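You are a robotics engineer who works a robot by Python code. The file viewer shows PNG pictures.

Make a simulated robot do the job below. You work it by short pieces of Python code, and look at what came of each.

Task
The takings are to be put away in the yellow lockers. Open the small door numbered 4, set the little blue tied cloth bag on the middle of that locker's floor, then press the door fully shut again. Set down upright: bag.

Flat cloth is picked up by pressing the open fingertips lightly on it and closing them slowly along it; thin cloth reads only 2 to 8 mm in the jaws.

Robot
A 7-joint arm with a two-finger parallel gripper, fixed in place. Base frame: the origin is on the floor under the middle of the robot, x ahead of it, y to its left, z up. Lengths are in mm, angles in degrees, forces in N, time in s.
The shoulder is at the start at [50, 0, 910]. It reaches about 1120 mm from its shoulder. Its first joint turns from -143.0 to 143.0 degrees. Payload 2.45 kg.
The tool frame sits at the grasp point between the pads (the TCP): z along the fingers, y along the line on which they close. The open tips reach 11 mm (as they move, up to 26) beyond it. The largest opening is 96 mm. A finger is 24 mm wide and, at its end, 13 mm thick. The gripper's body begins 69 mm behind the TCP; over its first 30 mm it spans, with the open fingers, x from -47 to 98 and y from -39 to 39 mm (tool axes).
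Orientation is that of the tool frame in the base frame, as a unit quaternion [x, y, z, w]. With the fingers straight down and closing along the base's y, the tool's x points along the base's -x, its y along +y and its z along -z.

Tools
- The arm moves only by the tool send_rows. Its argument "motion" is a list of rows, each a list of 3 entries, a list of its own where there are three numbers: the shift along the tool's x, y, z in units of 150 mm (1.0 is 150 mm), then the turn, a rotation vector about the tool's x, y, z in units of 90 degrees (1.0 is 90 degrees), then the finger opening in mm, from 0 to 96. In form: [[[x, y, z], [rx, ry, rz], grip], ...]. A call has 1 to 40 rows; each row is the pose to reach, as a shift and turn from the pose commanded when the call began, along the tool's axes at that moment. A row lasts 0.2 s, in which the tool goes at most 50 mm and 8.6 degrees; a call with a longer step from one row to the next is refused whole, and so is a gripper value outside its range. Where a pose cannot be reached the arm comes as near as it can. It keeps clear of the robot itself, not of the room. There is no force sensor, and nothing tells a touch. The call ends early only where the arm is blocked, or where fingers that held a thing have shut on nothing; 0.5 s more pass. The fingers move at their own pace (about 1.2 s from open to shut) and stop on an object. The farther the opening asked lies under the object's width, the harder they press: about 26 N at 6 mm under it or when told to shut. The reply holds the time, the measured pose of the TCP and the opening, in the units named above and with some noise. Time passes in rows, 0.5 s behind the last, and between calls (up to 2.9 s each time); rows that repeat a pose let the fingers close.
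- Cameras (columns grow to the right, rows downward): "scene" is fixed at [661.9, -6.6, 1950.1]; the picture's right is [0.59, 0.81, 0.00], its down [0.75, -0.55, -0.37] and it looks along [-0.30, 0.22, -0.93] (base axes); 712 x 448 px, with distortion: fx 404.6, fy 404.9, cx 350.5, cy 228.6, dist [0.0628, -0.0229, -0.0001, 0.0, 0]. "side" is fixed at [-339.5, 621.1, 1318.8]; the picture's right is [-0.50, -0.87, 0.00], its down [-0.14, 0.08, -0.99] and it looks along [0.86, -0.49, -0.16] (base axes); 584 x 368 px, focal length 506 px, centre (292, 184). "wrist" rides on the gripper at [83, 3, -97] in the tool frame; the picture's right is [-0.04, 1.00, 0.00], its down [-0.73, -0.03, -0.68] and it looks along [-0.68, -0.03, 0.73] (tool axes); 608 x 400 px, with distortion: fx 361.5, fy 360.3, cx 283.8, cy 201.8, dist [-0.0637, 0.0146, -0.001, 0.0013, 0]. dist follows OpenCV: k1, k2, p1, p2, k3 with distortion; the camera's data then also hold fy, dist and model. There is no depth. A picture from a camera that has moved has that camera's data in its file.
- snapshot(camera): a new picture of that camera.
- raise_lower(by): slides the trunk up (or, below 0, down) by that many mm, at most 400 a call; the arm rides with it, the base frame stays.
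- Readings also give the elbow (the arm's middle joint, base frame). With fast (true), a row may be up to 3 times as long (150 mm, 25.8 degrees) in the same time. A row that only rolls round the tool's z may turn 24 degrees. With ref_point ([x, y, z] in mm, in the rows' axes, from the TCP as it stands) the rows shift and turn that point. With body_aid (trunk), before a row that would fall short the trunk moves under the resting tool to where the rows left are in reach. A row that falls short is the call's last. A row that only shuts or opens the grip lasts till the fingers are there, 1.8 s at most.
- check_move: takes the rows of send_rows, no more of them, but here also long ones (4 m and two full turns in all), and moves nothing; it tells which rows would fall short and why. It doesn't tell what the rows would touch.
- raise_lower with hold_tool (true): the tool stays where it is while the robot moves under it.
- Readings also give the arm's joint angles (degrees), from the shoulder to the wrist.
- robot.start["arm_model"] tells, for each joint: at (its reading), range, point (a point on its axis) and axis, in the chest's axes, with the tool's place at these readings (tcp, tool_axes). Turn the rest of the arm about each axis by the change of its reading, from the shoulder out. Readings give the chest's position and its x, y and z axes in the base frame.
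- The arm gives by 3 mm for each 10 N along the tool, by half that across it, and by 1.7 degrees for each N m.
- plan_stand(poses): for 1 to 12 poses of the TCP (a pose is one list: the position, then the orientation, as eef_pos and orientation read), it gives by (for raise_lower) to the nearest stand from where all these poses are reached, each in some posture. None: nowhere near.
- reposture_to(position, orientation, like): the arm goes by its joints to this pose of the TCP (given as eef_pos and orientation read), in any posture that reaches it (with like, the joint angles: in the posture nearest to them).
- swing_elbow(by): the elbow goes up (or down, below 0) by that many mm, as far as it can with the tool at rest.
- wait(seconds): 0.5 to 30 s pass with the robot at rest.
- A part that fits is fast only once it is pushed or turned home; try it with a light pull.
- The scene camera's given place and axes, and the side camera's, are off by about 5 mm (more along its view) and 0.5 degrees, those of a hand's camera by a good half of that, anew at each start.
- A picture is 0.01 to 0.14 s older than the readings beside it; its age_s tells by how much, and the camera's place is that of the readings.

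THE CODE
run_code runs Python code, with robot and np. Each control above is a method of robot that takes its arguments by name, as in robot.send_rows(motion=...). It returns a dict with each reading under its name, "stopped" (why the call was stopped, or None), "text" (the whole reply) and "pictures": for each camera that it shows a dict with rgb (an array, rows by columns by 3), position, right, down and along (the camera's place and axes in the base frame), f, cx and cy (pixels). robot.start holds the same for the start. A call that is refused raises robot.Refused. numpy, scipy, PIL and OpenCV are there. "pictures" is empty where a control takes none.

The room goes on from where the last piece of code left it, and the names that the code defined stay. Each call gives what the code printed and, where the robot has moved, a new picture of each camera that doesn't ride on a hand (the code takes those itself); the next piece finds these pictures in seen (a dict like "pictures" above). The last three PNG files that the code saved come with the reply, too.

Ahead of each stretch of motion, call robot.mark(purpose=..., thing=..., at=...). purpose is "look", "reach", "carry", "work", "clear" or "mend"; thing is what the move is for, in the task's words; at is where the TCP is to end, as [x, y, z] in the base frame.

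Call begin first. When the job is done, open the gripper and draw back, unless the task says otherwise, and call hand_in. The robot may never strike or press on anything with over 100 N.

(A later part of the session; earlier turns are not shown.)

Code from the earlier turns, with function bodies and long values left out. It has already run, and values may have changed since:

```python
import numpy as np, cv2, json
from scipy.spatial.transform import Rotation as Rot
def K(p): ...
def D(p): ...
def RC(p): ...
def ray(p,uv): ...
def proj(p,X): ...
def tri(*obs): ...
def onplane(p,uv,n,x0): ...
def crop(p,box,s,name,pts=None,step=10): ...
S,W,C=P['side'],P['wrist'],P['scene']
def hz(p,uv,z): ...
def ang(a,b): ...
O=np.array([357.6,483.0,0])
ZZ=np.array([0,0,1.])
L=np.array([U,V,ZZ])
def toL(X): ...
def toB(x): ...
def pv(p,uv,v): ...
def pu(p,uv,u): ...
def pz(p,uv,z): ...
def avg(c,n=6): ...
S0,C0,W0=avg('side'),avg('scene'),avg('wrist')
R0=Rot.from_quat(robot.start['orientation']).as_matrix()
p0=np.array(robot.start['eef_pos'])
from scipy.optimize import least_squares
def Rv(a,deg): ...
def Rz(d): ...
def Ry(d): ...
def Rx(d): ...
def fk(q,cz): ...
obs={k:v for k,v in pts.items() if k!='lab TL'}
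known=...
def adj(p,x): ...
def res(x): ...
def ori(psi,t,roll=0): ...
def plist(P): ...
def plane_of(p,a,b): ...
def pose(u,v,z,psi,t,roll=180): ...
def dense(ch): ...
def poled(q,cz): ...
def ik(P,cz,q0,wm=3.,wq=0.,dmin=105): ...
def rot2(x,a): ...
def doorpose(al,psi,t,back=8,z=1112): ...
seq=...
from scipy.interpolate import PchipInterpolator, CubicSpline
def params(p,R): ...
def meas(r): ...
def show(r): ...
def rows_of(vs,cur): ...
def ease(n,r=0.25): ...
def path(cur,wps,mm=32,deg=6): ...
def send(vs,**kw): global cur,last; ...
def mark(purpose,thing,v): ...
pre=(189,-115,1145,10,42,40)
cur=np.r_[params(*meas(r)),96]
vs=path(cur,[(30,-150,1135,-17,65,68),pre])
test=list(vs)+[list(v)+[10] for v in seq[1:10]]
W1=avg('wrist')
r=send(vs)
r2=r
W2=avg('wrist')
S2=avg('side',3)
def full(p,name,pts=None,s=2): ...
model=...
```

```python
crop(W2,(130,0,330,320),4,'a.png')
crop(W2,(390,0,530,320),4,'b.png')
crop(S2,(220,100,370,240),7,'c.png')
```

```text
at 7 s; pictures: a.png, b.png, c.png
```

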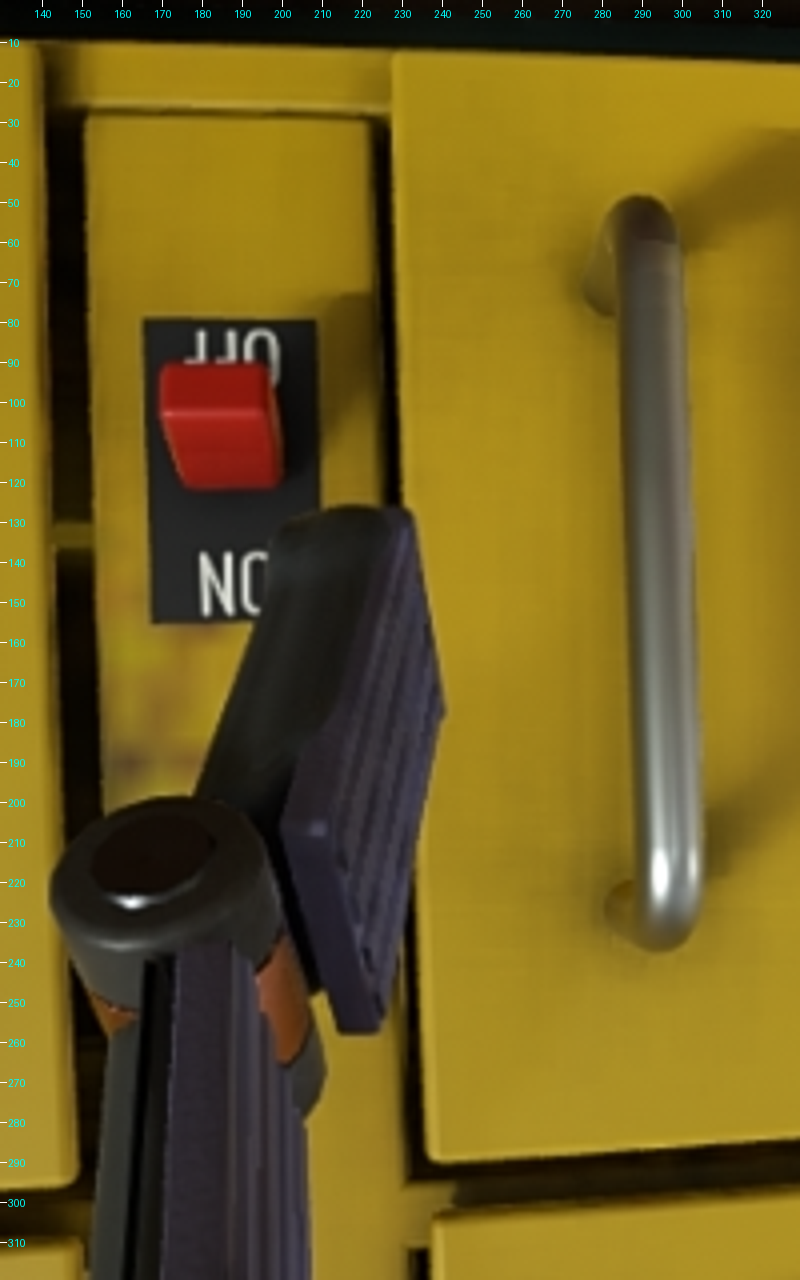

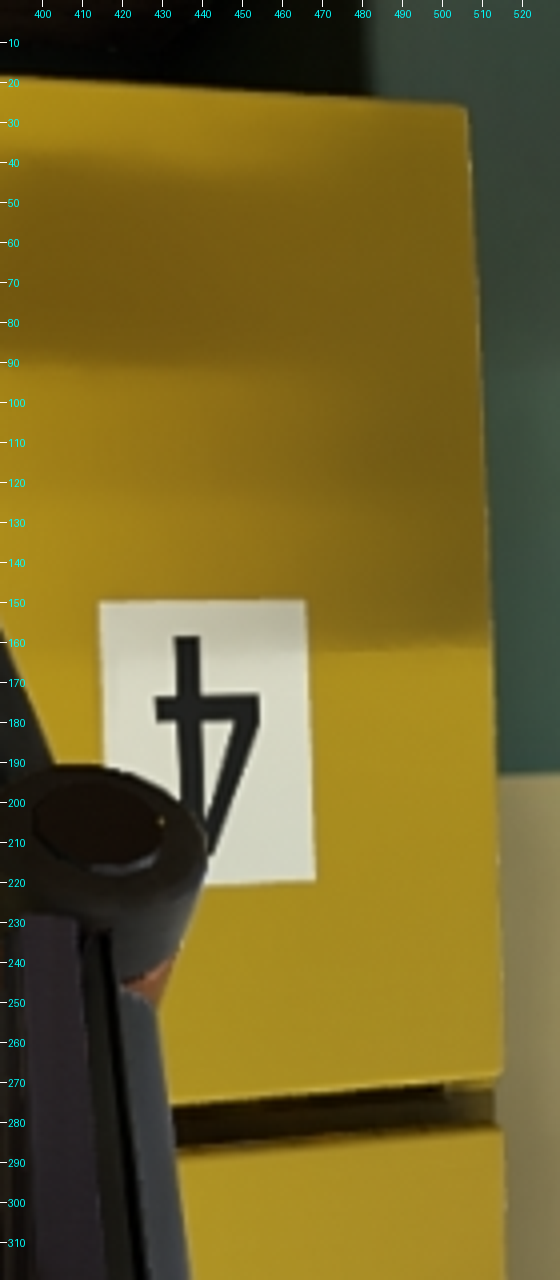

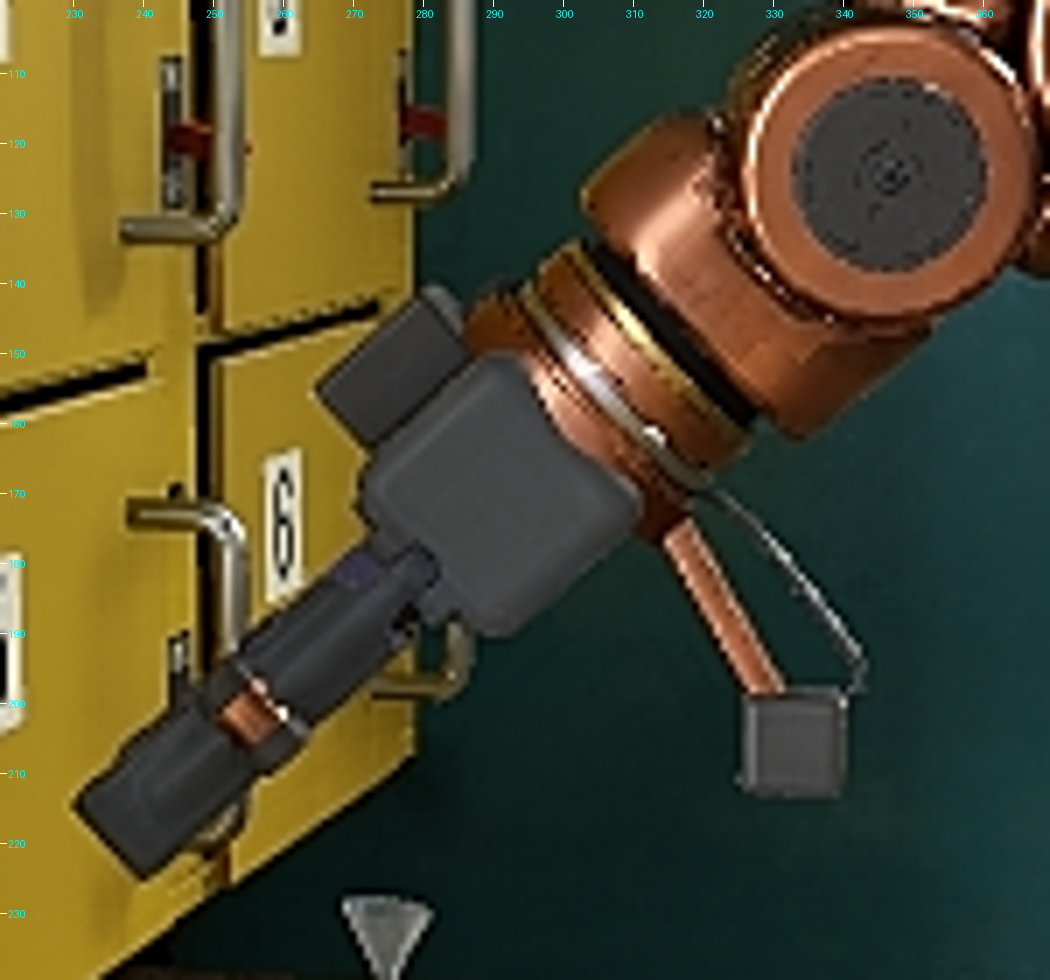

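```python
def adjw(p,x):
    q=dict(p); Rc=RC(p).T
    q['position']=p['position']+Rc@x[:3]
    Rn=Rc@Rot.from_rotvec(np.radians(x[3:])).as_matrix()
    q['right'],q['down'],q['along']=Rn.T
    return q
pics={'S':S0,'C':C0,'W0':W0,'W1':W1,'W2':W2}
nm={id(S):'S',id(C):'C',id(W):'W0'}
OB={k:[(nm[id(p)],uv) for p,uv in v] for k,v in obs.items()}
OB['lab TL2']+=[('W2',(468.3,219.5))]; OB['lab BL']+=[('W2',(465.5,149.3))]; OB['lab BR']+=[('W2',(414,149.7))]
OB['door BL']+=[('W2',(505.5,26.3)),('W1',(302,289.3))]; OB['door TL']+=[('W2',(514,267.3))]
OB['door BR']=[('W0',(202,271.8)),('W2',(227.7,12.5)),('W1',(184.5,357))]
OB['door TR']=[('S',(191,167.5)),('W2',(236.3,290))]
OB['lab5 TL']=[('S',(214.3,180.5)),('W2',(78.3,238))]; OB['lab5 BL']=[('S',(214.5,206.7)),('W2',(75.3,156))];OB['lab5 BR']=[('S',(223,202.7)),('W2',(7,157.7))]
OB['h top root']+=[('W2',(287.7,226.5))]; OB['h bot root']+=[('W2',(282.7,71))]
OB['plate TL']=[('S',(192.5,214.5)),('W0',(189.3,335))]
OB['plate BL']=[('S',(193.3,241.7)),('W0',(195.3,302.5)),('W2',(208.7,79.5))]
OB['body BL']+=[('W1',(311.5,287))]
OB['ph1']+=[('W1',(210,230.5))]; OB['ph3']+=[('W1',(153.5,280))]; OB['cab FL']+=[('W1',(199,54.5))]
p2,R2=meas(r2)
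KN=[(nm[id(p)],uv,p0+R0@np.array(t)) for p,uv,t in known]
KN+=[('S',(346.3,124.5),p2+R2@np.array([0,42,-211.6]))]
loose={'h top corner','h bot corner','switch','bag tuft','h top root','h bot root','door BL','door TL','door BR','door TR'}
def BA():
    names=list(OB); X0=np.array([tri(*[(pics[c],uv) for c,uv in OB[k]])[0] for k in names])
    wn=[k for k in pics if k[0]=='W']
    n0=18+6*len(wn)
    def cams(x):
        c={'S':adj(pics['S'],x[:6]),'C':adj(pics['C'],x[6:12])}
        for i,k in enumerate(wn): c[k]=adjw(pics[k],x[12:18]+x[18+6*i:24+6*i])
        return c
    def res(x):
        c=cams(x); X=x[n0:].reshape(-1,3)
        r=[x[:3]/4,x[3:6]/.4,x[6:9]/4,x[9:12]/.4,x[12:15]/2.2,x[15:18]/.22,(x[18:n0].reshape(-1,6)/[.4,.4,.4,.06,.06,.06]).ravel()]
        for k,Xk in zip(names,X):
            for cn,uv in OB[k]: r.append((proj(c[cn],Xk)[0]-uv)/(1.3 if k in loose else 0.6))
        for cn,uv,Xk in KN: r.append((proj(c[cn],Xk)[0]-uv)/1.2)
        return np.concatenate(r)
    s=least_squares(res,np.r_[np.zeros(n0),X0.ravel()],loss='soft_l1')
    print(s.x[:18].reshape(3,6),s.cost)
    return cams(s.x),dict(zip(names,s.x[n0:].reshape(-1,3))),s.x[:18]
cam,XP,xc=BA()
for k,v in XP.items(): print(k,toL(v))
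n1,o1=plane_of(cam['W2'],(292.3,70),(296.5,205)); n2,o2=plane_of(cam['S'],(202,205),(202.7,243))
for z in (1080,1140): print('bar',toL(np.linalg.solve(np.array([n1,n2,ZZ]),[n1@o1,n2@o2,z])))
print('outline',[((onplane(cam['S'],q,R2[:,1],p2+R2[:,1]*y)-p2)@R2).round() for q,y in [((229.7,214.3),25),((239.7,225.3),25),((264.5,155),16),((280,141),16),((302.5,127),0),((326,213.3),12),((340,213.3),12),((340,198),12),((290,190.5),36)]])
print('floor top',pv(cam['W2'],(190,27.5),7),'shelf under',pv(cam['W2'],(236,294.5),7),'right wall',pv(cam['W2'],(222.5,50),7),'left wall',pv(cam['W2'],(500.5,271),7))
```

```text
[[-1.7   1.07 -5.81 -0.01 -0.38 -0.24]
 [-1.48  3.89 -1.06  0.44  0.65  0.07]
 [-2.05 -0.01  6.37 -0.13 -0.31 -0.  ]] 25.696454269365002
lab TR [  83.6   -3.4 1168.3]
lab TL2 [  43.7   -2.4 1167.6]
lab BL [  44.8   -2.5 1117.4]
lab BR [  84.6   -3.  1117.7]
door BL [   6.     0.5 1025.1]
door TL [   5.6   -1.6 1204.9]
h top root [ 173.7   -1.8 1167.4]
h bot root [ 174.1   -1.7 1065.3]
h top corner [ 176.7  -32.9 1165. ]
h bot corner [ 175.5  -34.1 1068.6]
body BL [  -0.4    6.4 1022.7]
switch [ 238.5  -19.6 1089.9]
bag tuft [ 512.8  -64.3 1025.5]
ph1 [110.3 -50.5 914.3]
ph2 [ 112.6 -115.8  913. ]
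ph3 [254.4 -51.2 913.1]
h5 top root [ 436.    -3.6 1167.1]
h5 bot root [ 435.5   -3.2 1065.9]
h2 top root [ 435.3   -3.6 1357.5]
h1 bot root [ 174.7   -1.9 1255.6]
cab FL [ -58.8 -179.4  902.2]
cab FR [ 862.6 -183.2  897.1]
pier [ -62.9  106.3 1151.4]
door BR [ 208.9   -1.5 1027. ]
door TR [ 208.2   -2.9 1206.8]
lab5 TL [ 303.1   -4.9 1169.5]
lab5 BL [ 303.5   -3.7 1119.2]
lab5 BR [ 342.6   -5.6 1119.7]
plate TL [ 220.     3.3 1119.9]
plate BL [ 222.2    4.  1069.7]
bar [ 173.8  -36.3 1080. ]
bar [ 173.7  -37.1 1140. ]
outline [array([-14.,  25.,  25.]), array([10., 25., 25.]), array([-48.,  16., -81.]), array([ -47.,   16., -115.]), array([ -40.,   -0., -155.]), array([ 89.,  12., -92.]), array([ 104.,   12., -109.]), array([  85.,   12., -125.]), array([ 21.,  36., -77.])]
floor top [ 233.9    7.  1034. ] shelf under [ 208.5    7.  1212.5] right wall [ 212.9    7.  1048.8] left wall [   9.9    7.  1208.7]
at 7 s; pictures: none, as the robot has not moved
```

```python
KN+=[('W2',(240.5,177),p2+R2@np.array([-11.5,-20.2,24])),('W2',(341,172),p2+R2@np.array([-11.5,20.2,24])),
     ('W0',(166.5,205),p0+R0@np.array([-11.5,-47.9,10.5])),('W0',(418.5,194.5),p0+R0@np.array([-11.5,47.9,10.5]))]
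cam,XP,xc=BA()
for k,v in XP.items(): print(k,toL(v))
print([proj(cam[c],X)[0]-uv for c,uv,X in KN])
n1,o1=plane_of(cam['W2'],(292.3,70),(296.5,205)); n2,o2=plane_of(cam['S'],(202,205),(202.7,243))
for z in (1080,1140): print('bar',toL(np.linalg.solve(np.array([n1,n2,ZZ]),[n1@o1,n2@o2,z])))
crop(W1,(270,270,350,380),8,'a.png'); crop(W0,(280,300,340,380),10,'b.png')
```

```text
[[-2.19  0.81 -4.59  0.07 -0.23 -0.19]
 [-2.06  3.45 -1.71  0.51  0.65  0.07]
 [-1.25 -1.88  6.88 -0.22 -0.2   0.1 ]] 32.17102431372652
lab TR [  81.5   -4.3 1167.5]
lab TL2 [  42.1   -3.  1166.6]
lab BL [  43.1   -3.  1116.5]
lab BR [  82.9   -3.5 1116.8]
door BL [   4.2    0.1 1024.5]
door TL [   4.2   -2.2 1203.9]
h top root [ 171.9   -2.4 1166.2]
h bot root [ 172.2   -2.  1064.3]
h top corner [ 175.4  -33.2 1163.6]
h bot corner [ 174.2  -34.2 1067.2]
body BL [  -2.2    6.  1022.1]
switch [ 237.3  -19.6 1088.4]
bag tuft [ 511.8  -64.1 1023.1]
ph1 [108.8 -50.1 913. ]
ph2 [ 111.2 -115.6  911.6]
ph3 [253.1 -50.8 911.5]
h5 top root [ 435.    -3.4 1165.1]
h5 bot root [ 434.5   -3.  1063.8]
h2 top root [ 434.4   -3.5 1355.4]
h1 bot root [ 173.5   -2.  1254.3]
cab FL [ -60.4 -178.8  901. ]
cab FR [ 865.2 -182.5  892.9]
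pier [ -64.2  105.8 1150.6]
door BR [ 206.7   -1.7 1026.2]
door TR [ 206.4   -3.3 1205.4]
lab5 TL [ 300.8   -5.3 1167.9]
lab5 BL [ 301.1   -4.2 1117.9]
lab5 BR [ 339.9   -6.2 1118.3]
plate TL [ 218.6    3.  1118.5]
plate BL [ 220.1    3.6 1068.7]
[array([ 0.13, -0.47]), array([-0.85,  0.35]), array([0.19, 0.22]), array([-0.1,  0.9]), array([-0.99,  1.62]), array([-0.2 , -2.07]), array([ 0.85, -0.2 ]), array([0.58, 1.36]), array([-0.21, -3.11]), array([-1.53, -0.06])]
bar [ 172.   -36.7 1080. ]
bar [ 171.9  -37.5 1140. ]
at 7 s; pictures: a.png, b.png
```

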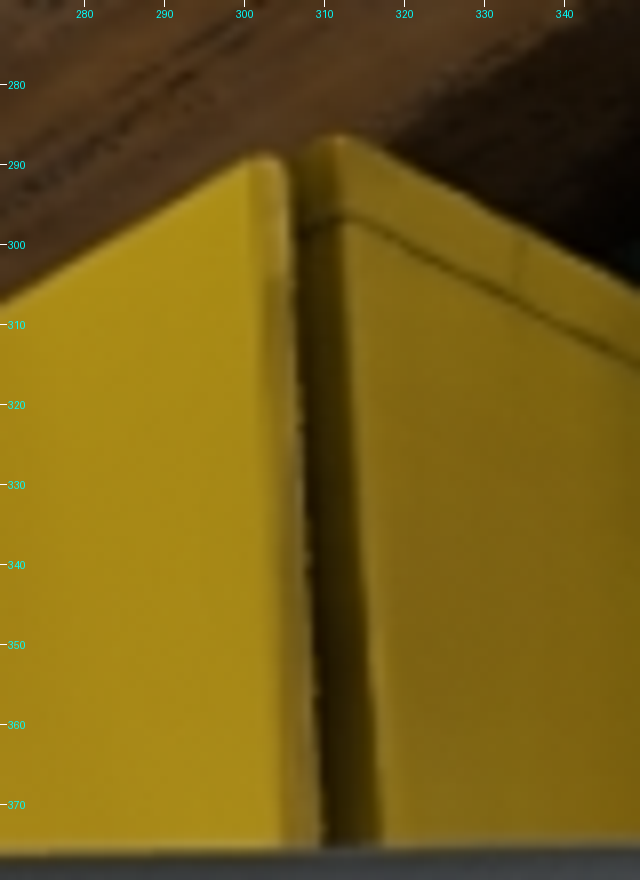

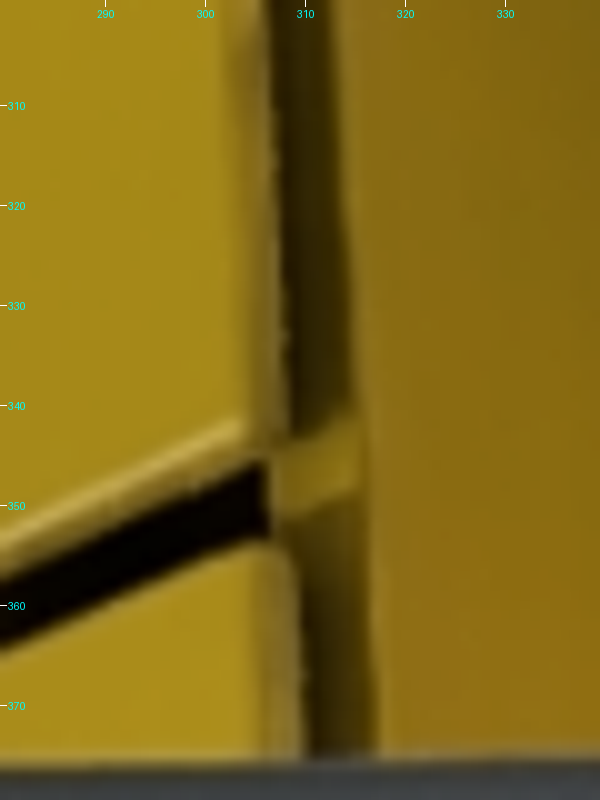

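```python
H=np.array([4.,0.]); BAR=np.array([172.3,-37.])
g=doorpose(0,10,42,7,1116)
mark('reach','handle of door 4',g)
vs=list(path(cur,[list(g)+[28]],mm=20))
vs+=[list(g)+[28],list(g)+[0]]
r=send(vs); r3=r
W3=avg('wrist',3); S3=avg('side',3)
full(W3,'a.png'); crop(S3,(110,110,330,290),5,'b.png')
```

```text
t 9.7 pose [ 174.2   -44.92 1117.      9.97   41.96] gap 10.0 q [-51.4, -3.2, 20.4, 25.5, -44.1, 14.3, 5.6] cz 863.9 stopped None
at 10 s; pictures: scene, side, a.png, b.png
```

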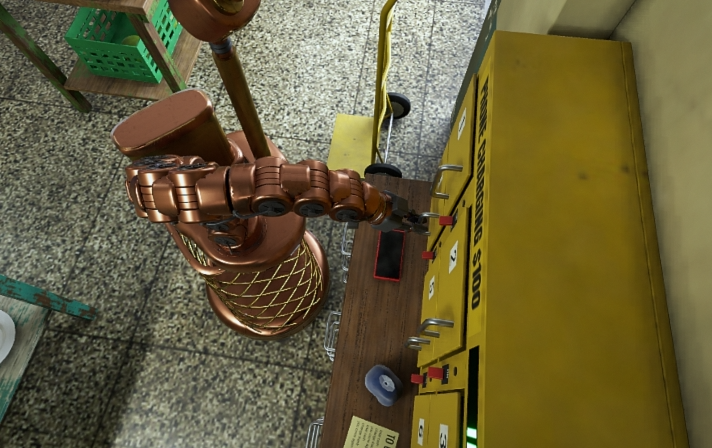

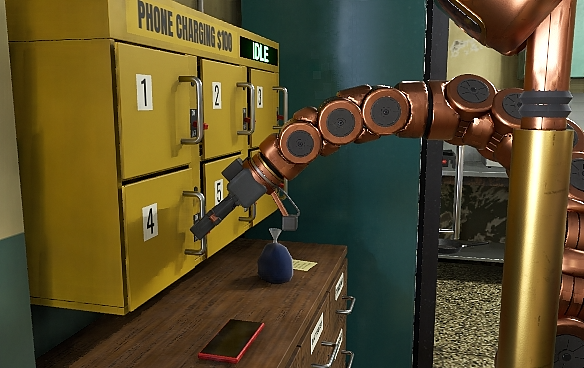

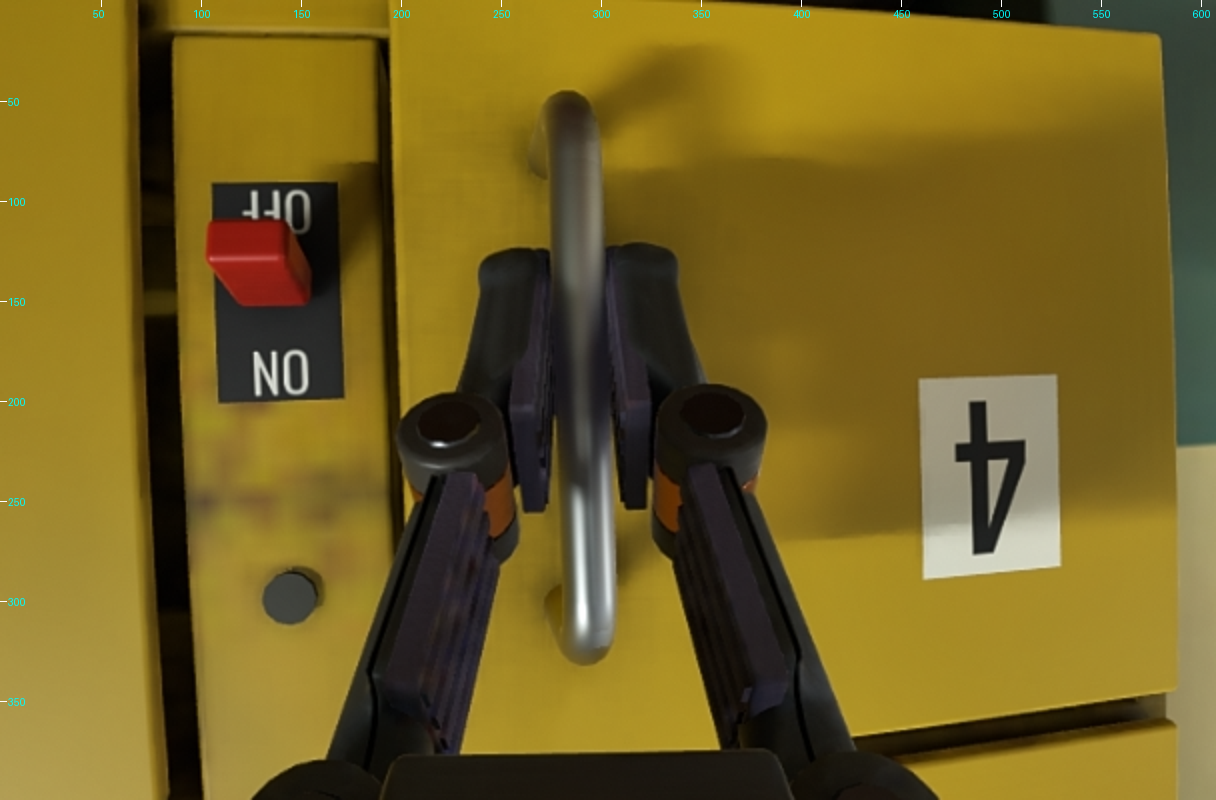

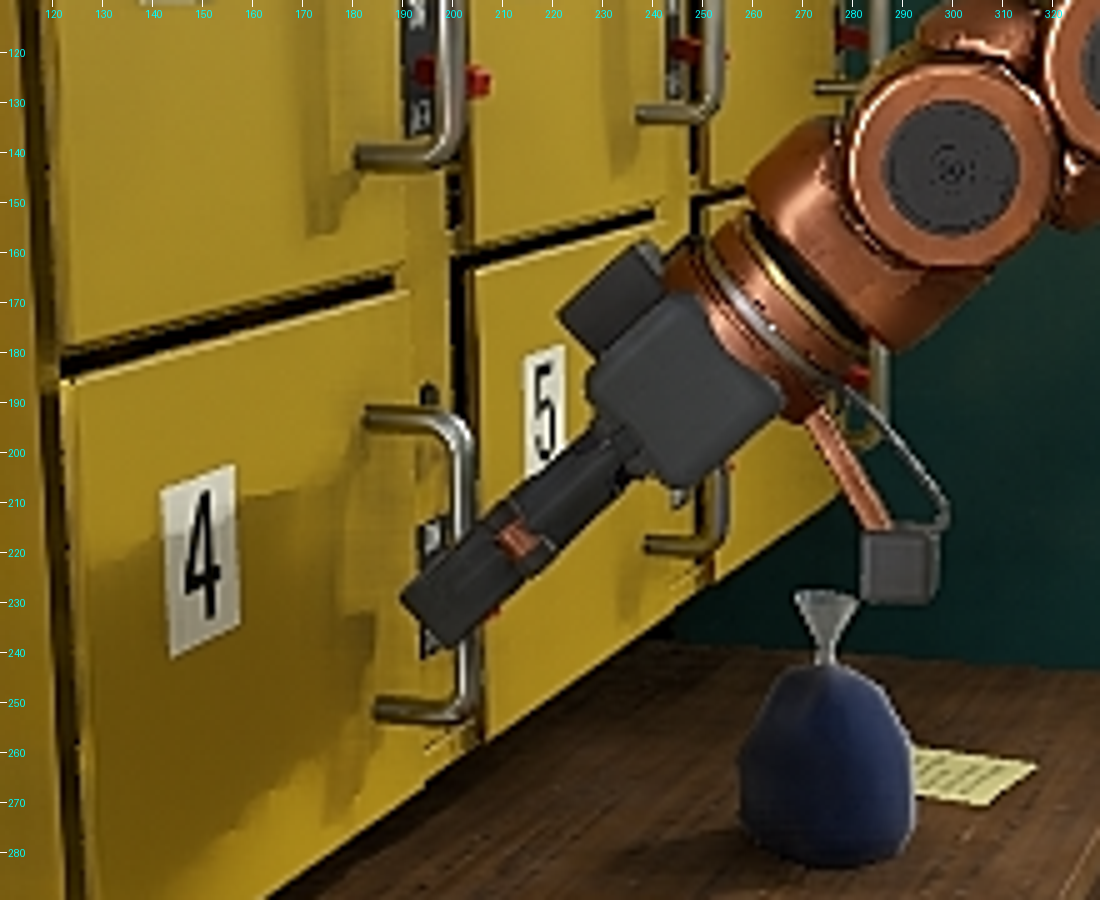

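```python
def dp(a,grip=0,back=7,z=1116): return list(doorpose(a,10-7*a/88,42,back,z))+[grip]
test=[dp(a) for a in np.linspace(8,88,11)]+[dp(88,18,40,1120),dp(88,18,74,1125),[30,-243,1125,3,42,40],[150,-200,1120,-10,38,60],[300,-190,1110,-30,35,96]]
print(robot.check_move(motion=rows_of(test,cur))['text'])
vs=[dp(a) for a in ease(12,.3)*48]
mark('work','door 4',vs[-1])
r=send(vs); r4=r; print(cur)
W4=avg('wrist',5); S4=avg('side',3); C4=avg('scene',3)
full(W4,'a.png'); crop(S4,(110,110,330,330),4,'b.png')
```

```text
every row is in reach
t 12.3 pose [  90.62 -156.27 1116.      5.87   41.94] gap 9.2 q [-55.0, -8.8, 9.7, 31.2, -35.6, 12.5, 24.7] cz 864.2 stopped None
[  89.87 -156.79 1116.      6.18   42.      0.  ]
at 12 s; pictures: scene, side, a.png, b.png
```

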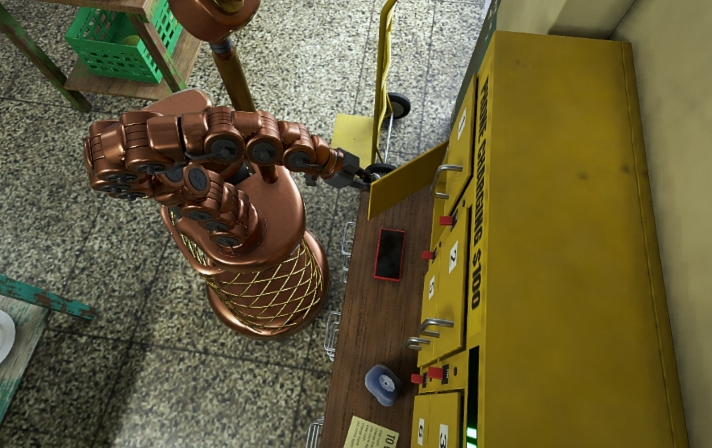

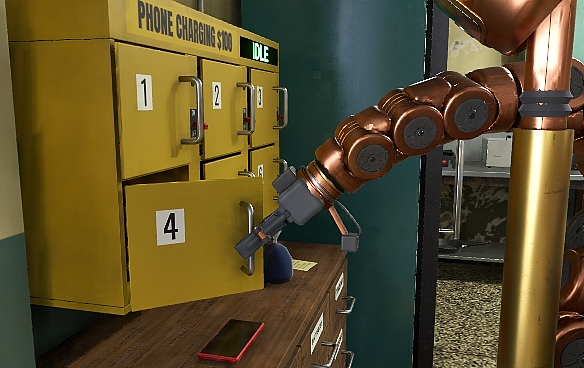

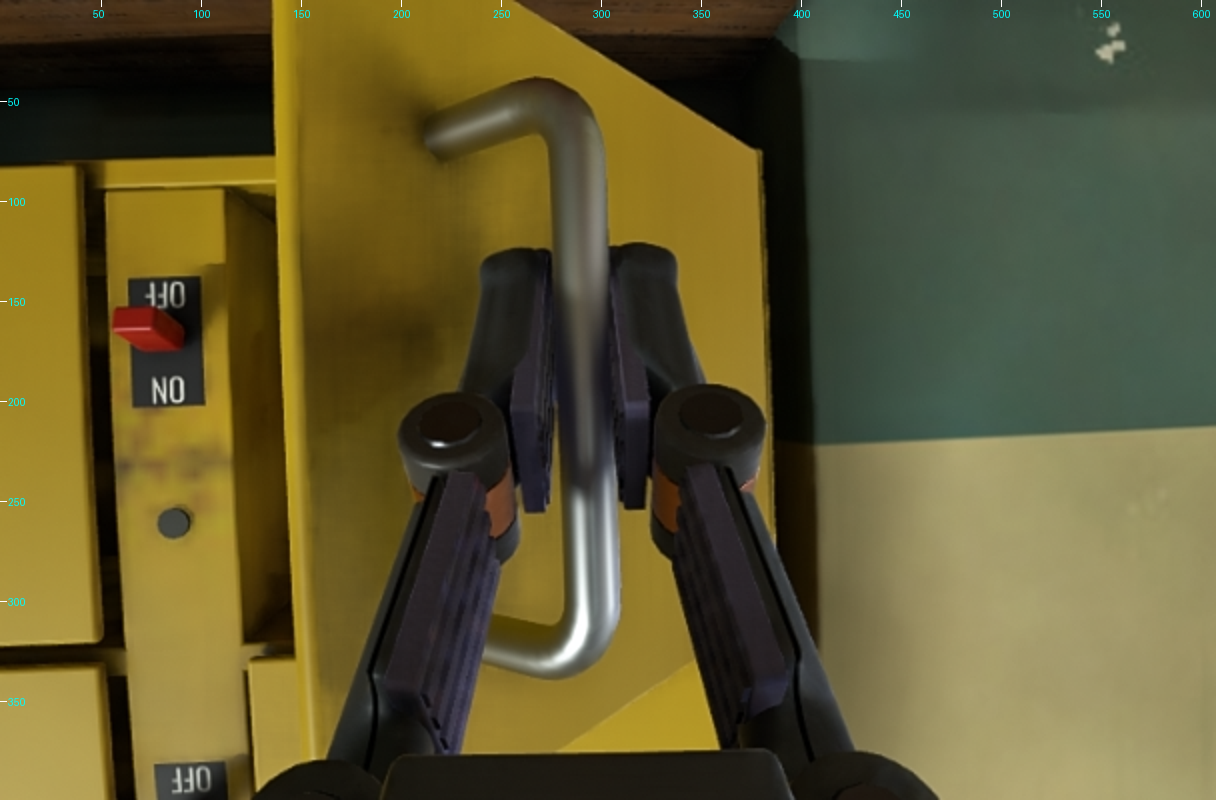

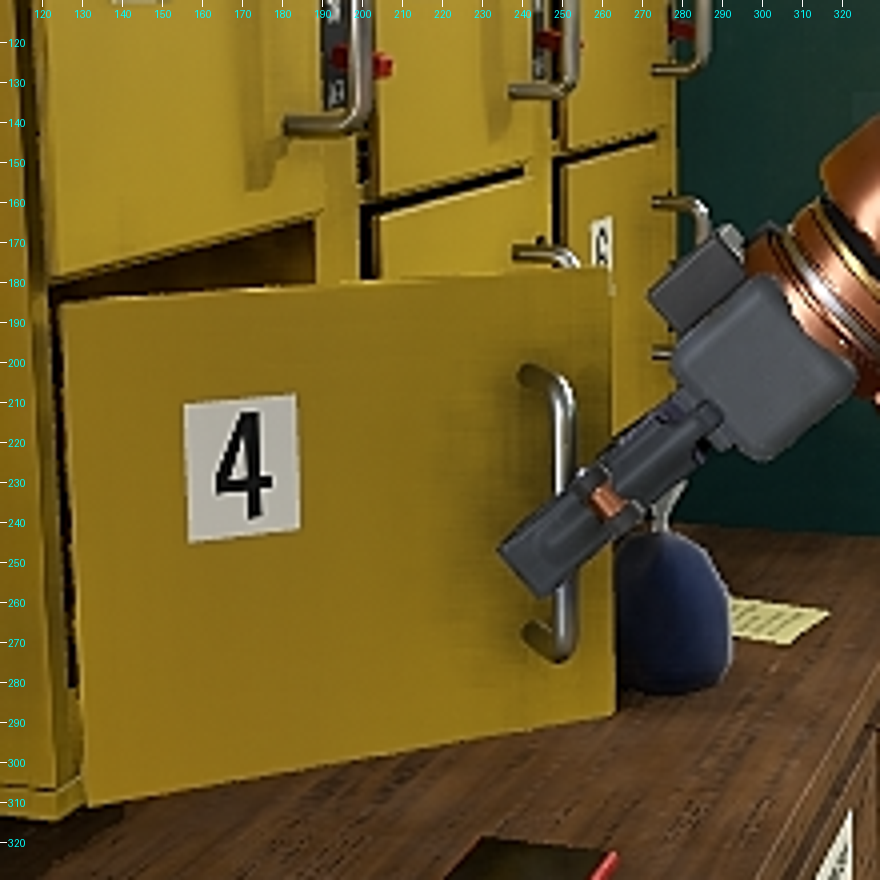

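```python
def AW(p): return adjw(p,xc[12:18])
def AS(p): return adj(p,xc[:6])
def AC(p): return adj(p,xc[6:12])
def doorpt(x,al,h):
    x=np.array(x,float); q=h+rot2(x[:2]-h,-al); return toB([q[0],q[1],x[2]])
fe=[(AS(S4),(155.2,210.3),'lab TL2'),(AS(S4),(183.3,207.7),'lab TR'),(AS(S4),(156.7,245.2),'lab BL'),(AS(S4),(184.5,241.5),'lab BR'),(AS(S4),(261.5,176.3),'door TR'),(AS(S4),(263,288.2),'door BR'),(AS(S4),(131,311),'door BL'),(AW(W4),(219,68),'h bot root'),(AW(W4),(377,74),'door BL')]
s=least_squares(lambda x:np.concatenate([proj(p,doorpt(toL(XP[k]),x[0],x[1:]))[0]-uv for p,uv,k in fe]),[48,4,0]); print(s.x,s.fun)
print('bar by door',toL(doorpt([172.3,-37,1116],s.x[0],s.x[1:])))
n1,o1=plane_of(AW(W4),(288,80),(295,300)); n2,o2=plane_of(AS(S4),(250.5,212),(251,268))
print('bar',toL(np.linalg.solve(np.array([n1,n2,ZZ]),[n1@o1,n2@o2,1116])))
print(proj(AW(W3),[XP[k] for k in ['lab BL','lab BR','lab TR','lab TL2','door BL','door TL']]))
print('floor top',pv(AW(W4),(111,92.5),5),'shelf under',pv(AW(W4),(122,321),5))
```

```text
[48.36  3.3  -2.  ] [-0.6   0.48 -0.74 -0.07  0.23  0.1   0.16  0.15  0.26 -0.73 -0.07 -1.48  0.64  0.16  0.17 -0.16 -0.19 -0.31]
bar by door [  89.4 -151.6 1116. ]
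bar [  89.7 -151.8 1116. ]
[[525.35 185.8 ]
 [456.97 188.5 ]
 [462.6  290.49]
 [528.45 281.77]
 [575.2   16.87]
 [586.38 342.68]]
floor top [ 211.6    5.  1033.8] shelf under [ 210.8    5.  1211.2]
at 12 s; pictures: none, as the robot has not moved
```

```python
H=np.array([3.3,-2.])
def dp(a,grip=0,back=None,z=1116):
    f=(a-48.3)/(88-48.3)
    return list(doorpose(a,6.2-4.2*f,42,(5.1-1.5*f) if back is None else back,z))+[grip]
print(dp(48.3),cur)
vs=[dp(a) for a in 48.3+ease(10,.3)*(88-48.3)]
test=vs+[dp(88,16,40,1120),dp(88,16,74,1125),[30,-250,1125,3,42,40],[150,-200,1120,-10,38,60],[300,-190,1110,-30,35,96]]
t=robot.check_move(motion=rows_of(test,cur))['text']; print(t)
if t.startswith('every row'):
    mark('work','door 4',vs[-1])
    r=send(vs); r5=r; print(cur)
    W5=avg('wrist',5); S5=avg('side',3); C5=avg('scene',3)
    full(W5,'a.png'); crop(S5,(110,110,400,340),4,'b.png')
```

```text
[np.float64(90.142390270699), np.float64(-156.53508513539256), 1116, 6.2, 42, 0] [  89.87 -156.79 1116.      6.18   42.      0.  ]
every row is in reach
t 14.8 pose [ -25.63 -176.81 1116.3     2.1    41.81] gap 9.2 q [-79.9, -7.3, -5.2, 30.4, -21.7, 13.3, 44.0] cz 864.2 stopped None
[ -25.66 -175.72 1116.      2.     42.      0.  ]
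at 15 s; pictures: scene, side, a.png, b.png
```

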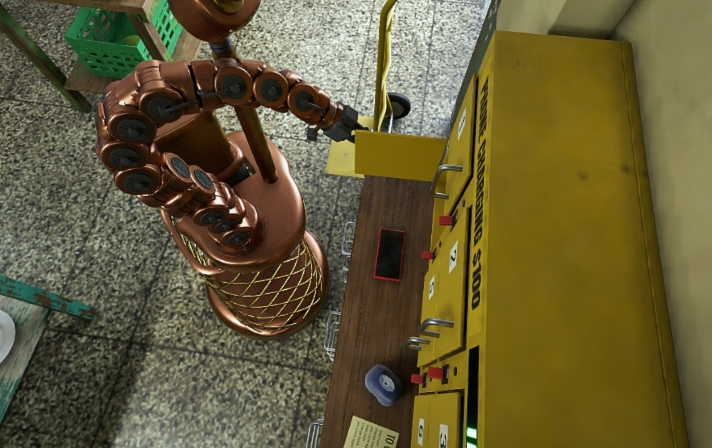

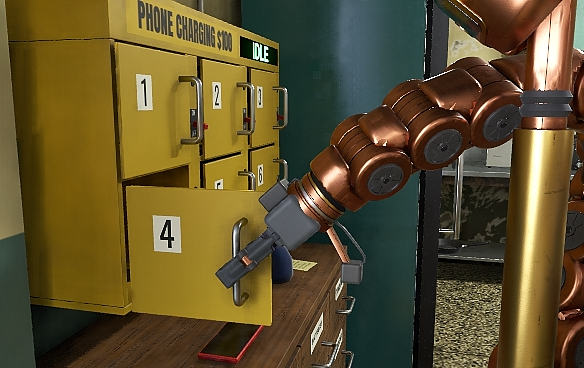

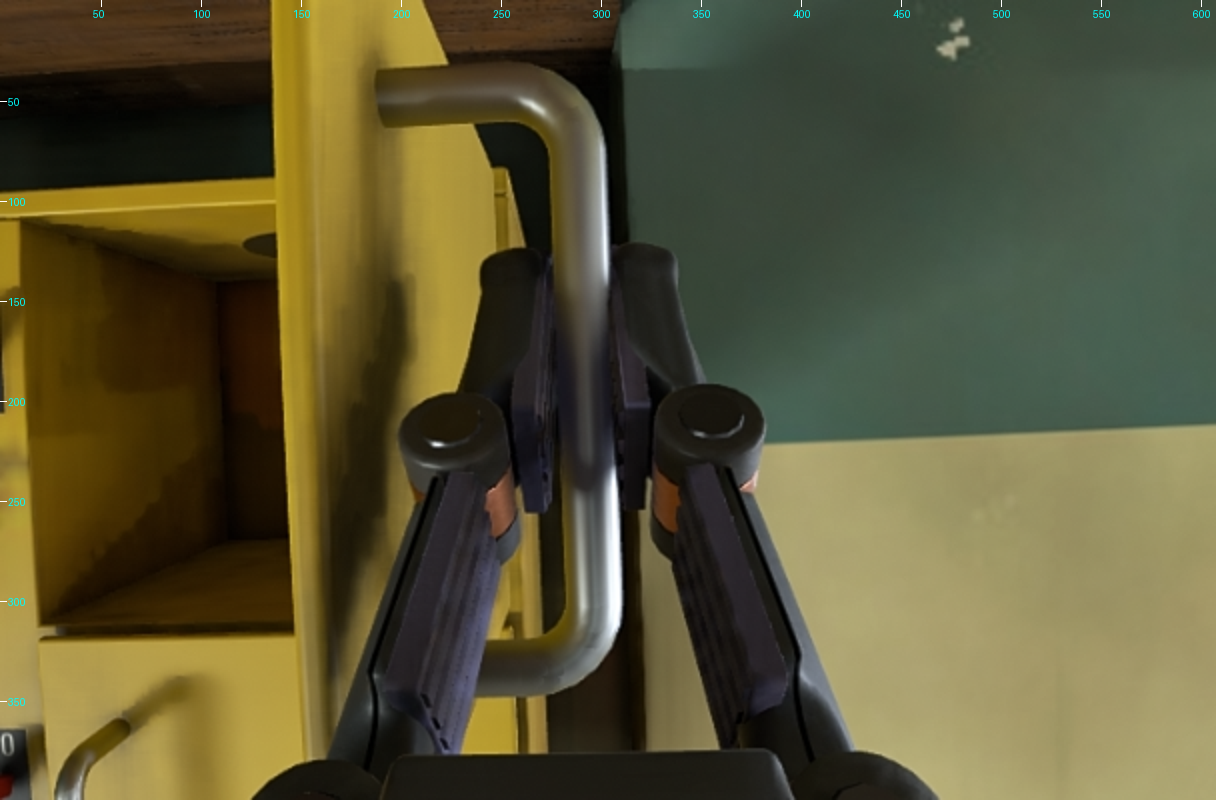

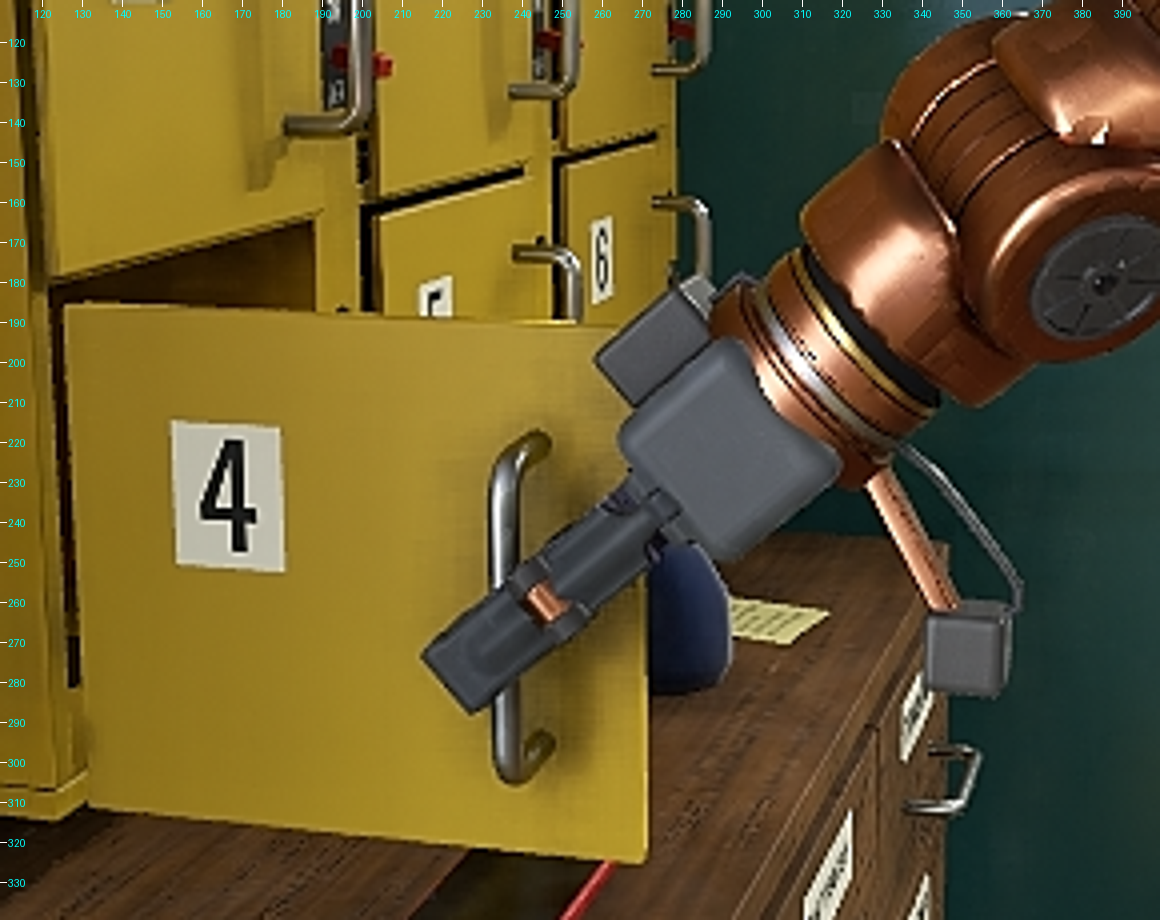

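```python
w=AW(W5)
print('back right floor',pu(w,(108,141),211.5),pz(w,(108,141),1033.5),'back right top',pu(w,(113,269),211.5),'front',pv(w,(10,109.5),5),'disc',pz(w,(121,122),1033.5))
c=cur.copy(); c[5]=16
vs=[c]+list(path(c,[[-25,-212,1119,2,42,16],[-17,-247,1122,2,42,16],[25,-251,1124,2,41,24],[115,-228,1125,-4,38,50]],mm=28))
t=robot.check_move(motion=rows_of(vs,cur))['text']; print(t); print(np.array(vs))
if t.startswith('every row'):
    mark('clear','door 4',vs[-1])
    r=send(vs); r6=r
    W6=avg('wrist',6); S6=avg('side',3); C6=avg('scene',3)
    full(W6,'a.png')
```

```text
back right floor [ 211.5  189.5 1035.2] [ 216.3  199.4 1033.5] back right top [ 211.5  187.2 1210.8] front [ 209.3    5.  1034.7] disc [ 144.8   81.9 1033.5]
every row is in reach
[[ -25.66 -175.72 1116.      2.     42.     16.  ]
 [ -25.62 -183.37 1116.62    2.     42.     16.  ]
 [ -25.3  -201.92 1118.16    2.     42.     16.  ]
 [ -23.28 -228.58 1120.26    2.     42.     16.  ]
 [  -9.83 -248.73 1122.66    2.     41.89   16.88]
 [  17.19 -250.87 1123.81    2.     41.21   22.27]
 [  44.18 -250.01 1124.34    1.68   40.46   28.54]
 [  70.06 -245.44 1124.71    0.34   39.65   35.44]
 [  93.69 -237.86 1124.93   -1.66   38.83   42.64]
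 [ 108.96 -231.1  1124.99   -3.29   38.24   47.82]
 [ 115.   -228.   1125.     -4.     38.     50.  ]]
t 17.6 pose [ 115.15 -228.   1125.1    -3.8    38.2 ] gap 49.4 q [-57.2, -13.3, 3.4, 33.7, -31.6, 12.7, 34.4] cz 863.8 stopped None
at 18 s; pictures: scene, side, a.png
```

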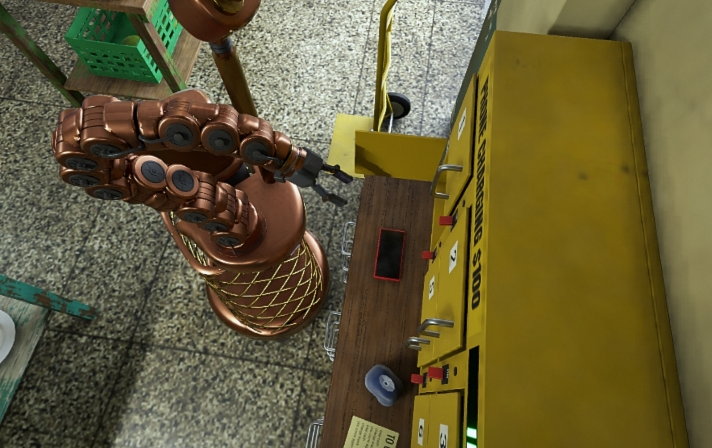

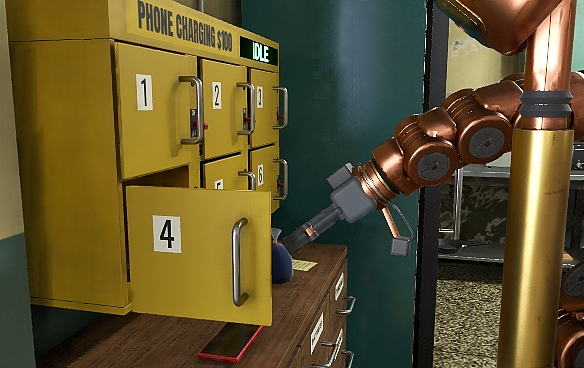

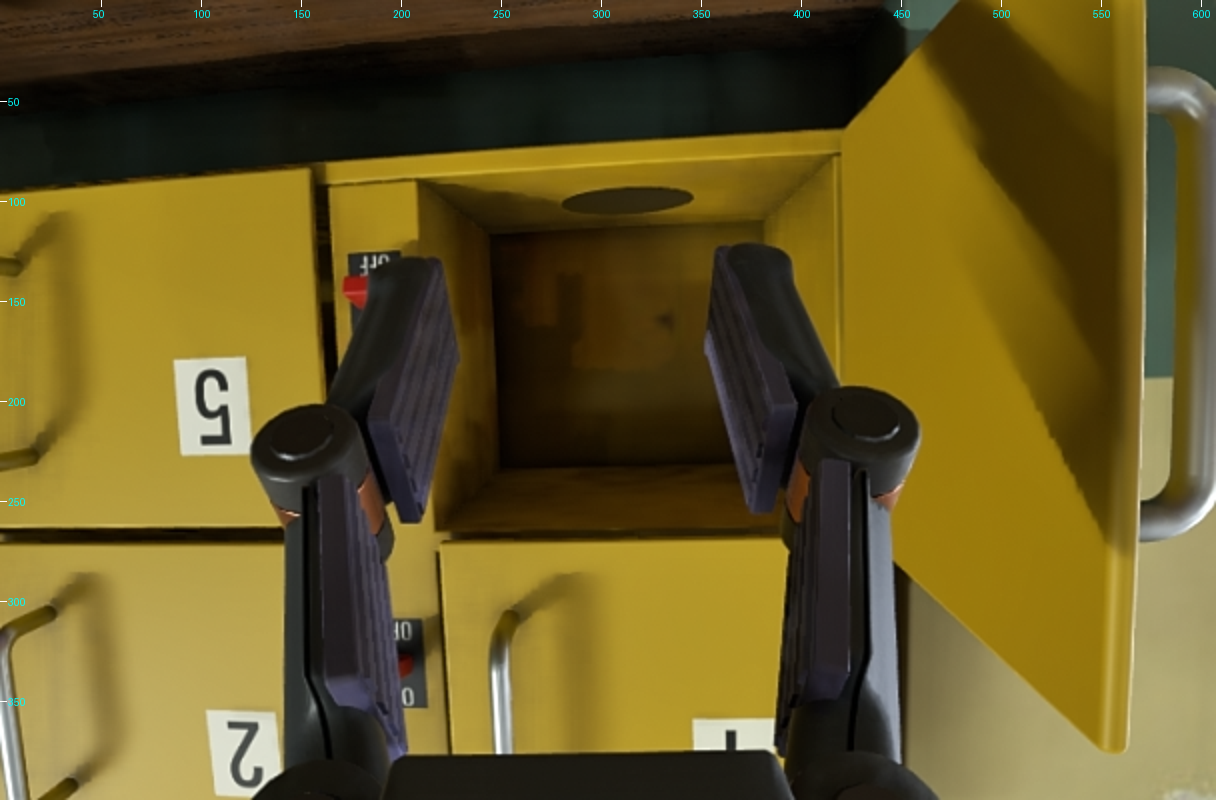

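```python
w6=AW(W6); w5=AW(W5)
def T3(*o): X,e=tri(*o); return toL(X),e
print('back right floor',T3((w5,(108,141)),(w6,(245,117))),'back right top',T3((w5,(113,269)),(w6,(249,234))))
print('front right floor',T3((w5,(10,109.5)),(w6,(208,90)),(AW(W4),(111,92.5))),'front right top',T3((w5,(20,312)),(w6,(217,264.5))))
print('front left floor',pv(w6,(415,76.5),5),'back left',pv(w6,(381,110),192))
print('disc',[pz(w6,q,1034) for q in [(280,101.5),(346,97.5),(312,92.7),(313,106)]])
print('upper door bottom',pv(w6,(300,269),-2.5),'ceiling',pv(w6,(300,264.7),5))
c=AC(C0); s_=AS(S0)
outl=[(378,364),(372,368),(367,373),(364.5,380),(365,386),(370,392),(376,397),(380,403),(386,406),(391,405),(397,399),(401,393),(403,386),(400,380),(394,374),(389,368),(383,365)]
Q=np.array([pz(c,q,935) for q in outl]); print(Q)
print(cv2.minAreaRect(Q[:,:2].astype(np.float32)))
print('bag side',[pu(s_,q,512) for q in [(268.5,228),(281,229.5),(274.5,242),(257.3,265),(292.7,265),(257.5,258),(292,258)]],pu(s_,(276,283),478))
crop(W6,(190,55,440,135),5,'a.png'); crop(C0,(350,350,430,420),10,'b.png',outl)
```

```text
back right floor (array([ 207. ,  180.1, 1036. ]), [0.7, 0.7]) back right top (array([ 208.9,  181.8, 1209.8]), [0.0, 0.0])
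front right floor (array([ 210.2,    5.6, 1034. ]), [0.7, 1.2, 1.5]) front right top (array([ 208.1,    2.9, 1210.4]), [0.7, 0.7])
front left floor [   9.2    5.  1031.9] back left [   8.9  192.  1032.9]
disc [array([ 145.3,   84.3, 1034. ]), array([  68. ,   80.8, 1034. ]), array([ 106.8,   44.9, 1034. ]), array([ 106.8,  126.2, 1034. ])]
upper door bottom [ 123.1   -2.5 1213.6] ceiling [ 123.3    5.  1211.2]
[[ 469.2  -80.9  935. ]
 [ 480.1  -93.8  935. ]
 [ 492.8 -104.   935. ]
 [ 508.7 -107.8  935. ]
 [ 521.3 -104.9  935. ]
 [ 532.1  -91.8  935. ]
 [ 540.4  -76.9  935. ]
 [ 551.3  -66.3  935. ]
 [ 555.4  -52.1  935. ]
 [ 551.6  -41.1  935. ]
 [ 537.2  -28.9  935. ]
 [ 523.3  -21.1  935. ]
 [ 507.9  -17.9  935. ]
 [ 496.2  -26.   935. ]
 [ 485.4  -41.2  935. ]
 [ 474.1  -54.2  935. ]
 [ 469.6  -68.9  935. ]]
((510.80780029296875, -63.16462707519531), (86.4981460571289, 68.8443374633789), 51.91461944580078)
bag side [array([ 512. ,  -48.2, 1025.8]), array([ 512. ,  -78.7, 1024. ]), array([512. , -62.6, 992.8]), array([512. , -19.2, 933.1]), array([ 512. , -106.7,  940. ]), array([512. , -19.9, 950.5]), array([ 512. , -105.1,  956.9])] [478.  -75.5 905.1]
at 18 s; pictures: a.png, b.png
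```

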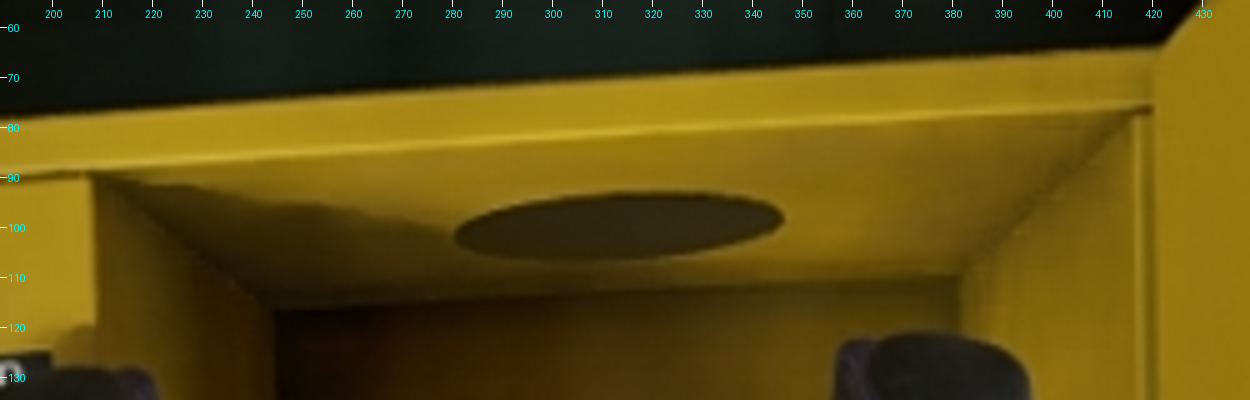

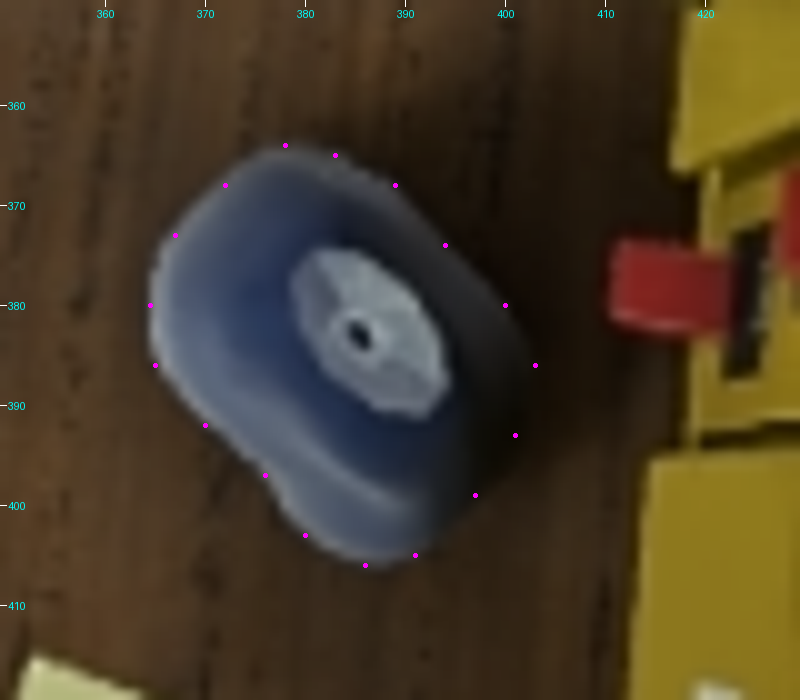

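```python
BAG=np.array([511.,-63.]); PS=-38; TT=33
def bp(back,z,grip,side=0):
    h=rot2([0,1],PS); p=BAG-back*h+side*rot2([1,0],PS); return [p[0],p[1],z,PS,TT,grip]
vs=list(path(cur,[[300,-205,1060,-22,35,80],bp(105,990,96)]))
test=vs+[bp(60,965,96),bp(8,945,96),bp(20,975,0),[440,-135,1020,-33,33,0],[280,-135,1085,-17,33,0],[108,-105,1092,0,33,0],[108,0,1092,0,33,0],[108,82,1090,0,33,0],[108,-100,1095,0,33,0],[60,-240,1120,2,40,0],[-25,-245,1120,2,42,0]]
print(len(vs),robot.check_move(motion=rows_of(test,cur))['text'])
q=np.array(r['joint angles'])
for v in test[len(vs)-1:]:
    q,e=ik(pose(*v[:5]),864,q,wq=.03); print(np.round(v),q.round(),round(e,1))
```

```text
17 would fall short: row 5, 6, 7, 8, 9, 10, 11, 12, 13, 14, 15, 16, 17, 18, 19 (row 5: the arm would meet the robot's body; short by 9.0 mm and 1.0 degrees; another posture of the arm reaches the last pose; with body_aid the robot looks for a place from which the rows are in reach)
[ 446. -146.  990.  -38.   33.   96.] [ -7.  -1.  -4.  35. -24.  -5.  29.] 0.1
[ 474. -110.  965.  -38.   33.   96.] [ -6.   2.  -5.  33. -22.  -6.  29.] 0.0
[506. -69. 945. -38.  33.  96.] [ -5.   5.  -6.  31. -21.  -6.  30.] 0.0
[499. -79. 975. -38.  33.   0.] [ -5.   3.  -4.  31. -24.  -4.  29.] 0.0
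[ 440 -135 1020  -33   33    0] [ -6.  -2.   2.  33. -31.  -2.  25.] 0.0
[ 280 -135 1085  -17   33    0] [-23.  -7.   6.  34. -31.   3.  21.] 0.0
[ 108 -105 1092    0   33    0] [-49.  -7.   1.  34. -27.   4.  27.] 0.1
[ 108    0 1092    0   33    0] [-49.  -1.   2.  29. -27.   4.  26.] 0.0
[ 108   82 1090    0   33    0] [-50.   3.   3.  25. -27.   5.  23.] 0.0
[ 108 -100 1095    0   33    0] [-49.  -7.   1.  33. -26.   4.  26.] 0.1
[  60 -240 1120    2   40    0] [-71. -13.  -3.  33. -17.  13.  30.] 0.1
[ -25 -245 1120    2   42    0] [-107.  -11.    8.   32.  -61.   24.   78.] 0.5
at 18 s; pictures: scene, side
```

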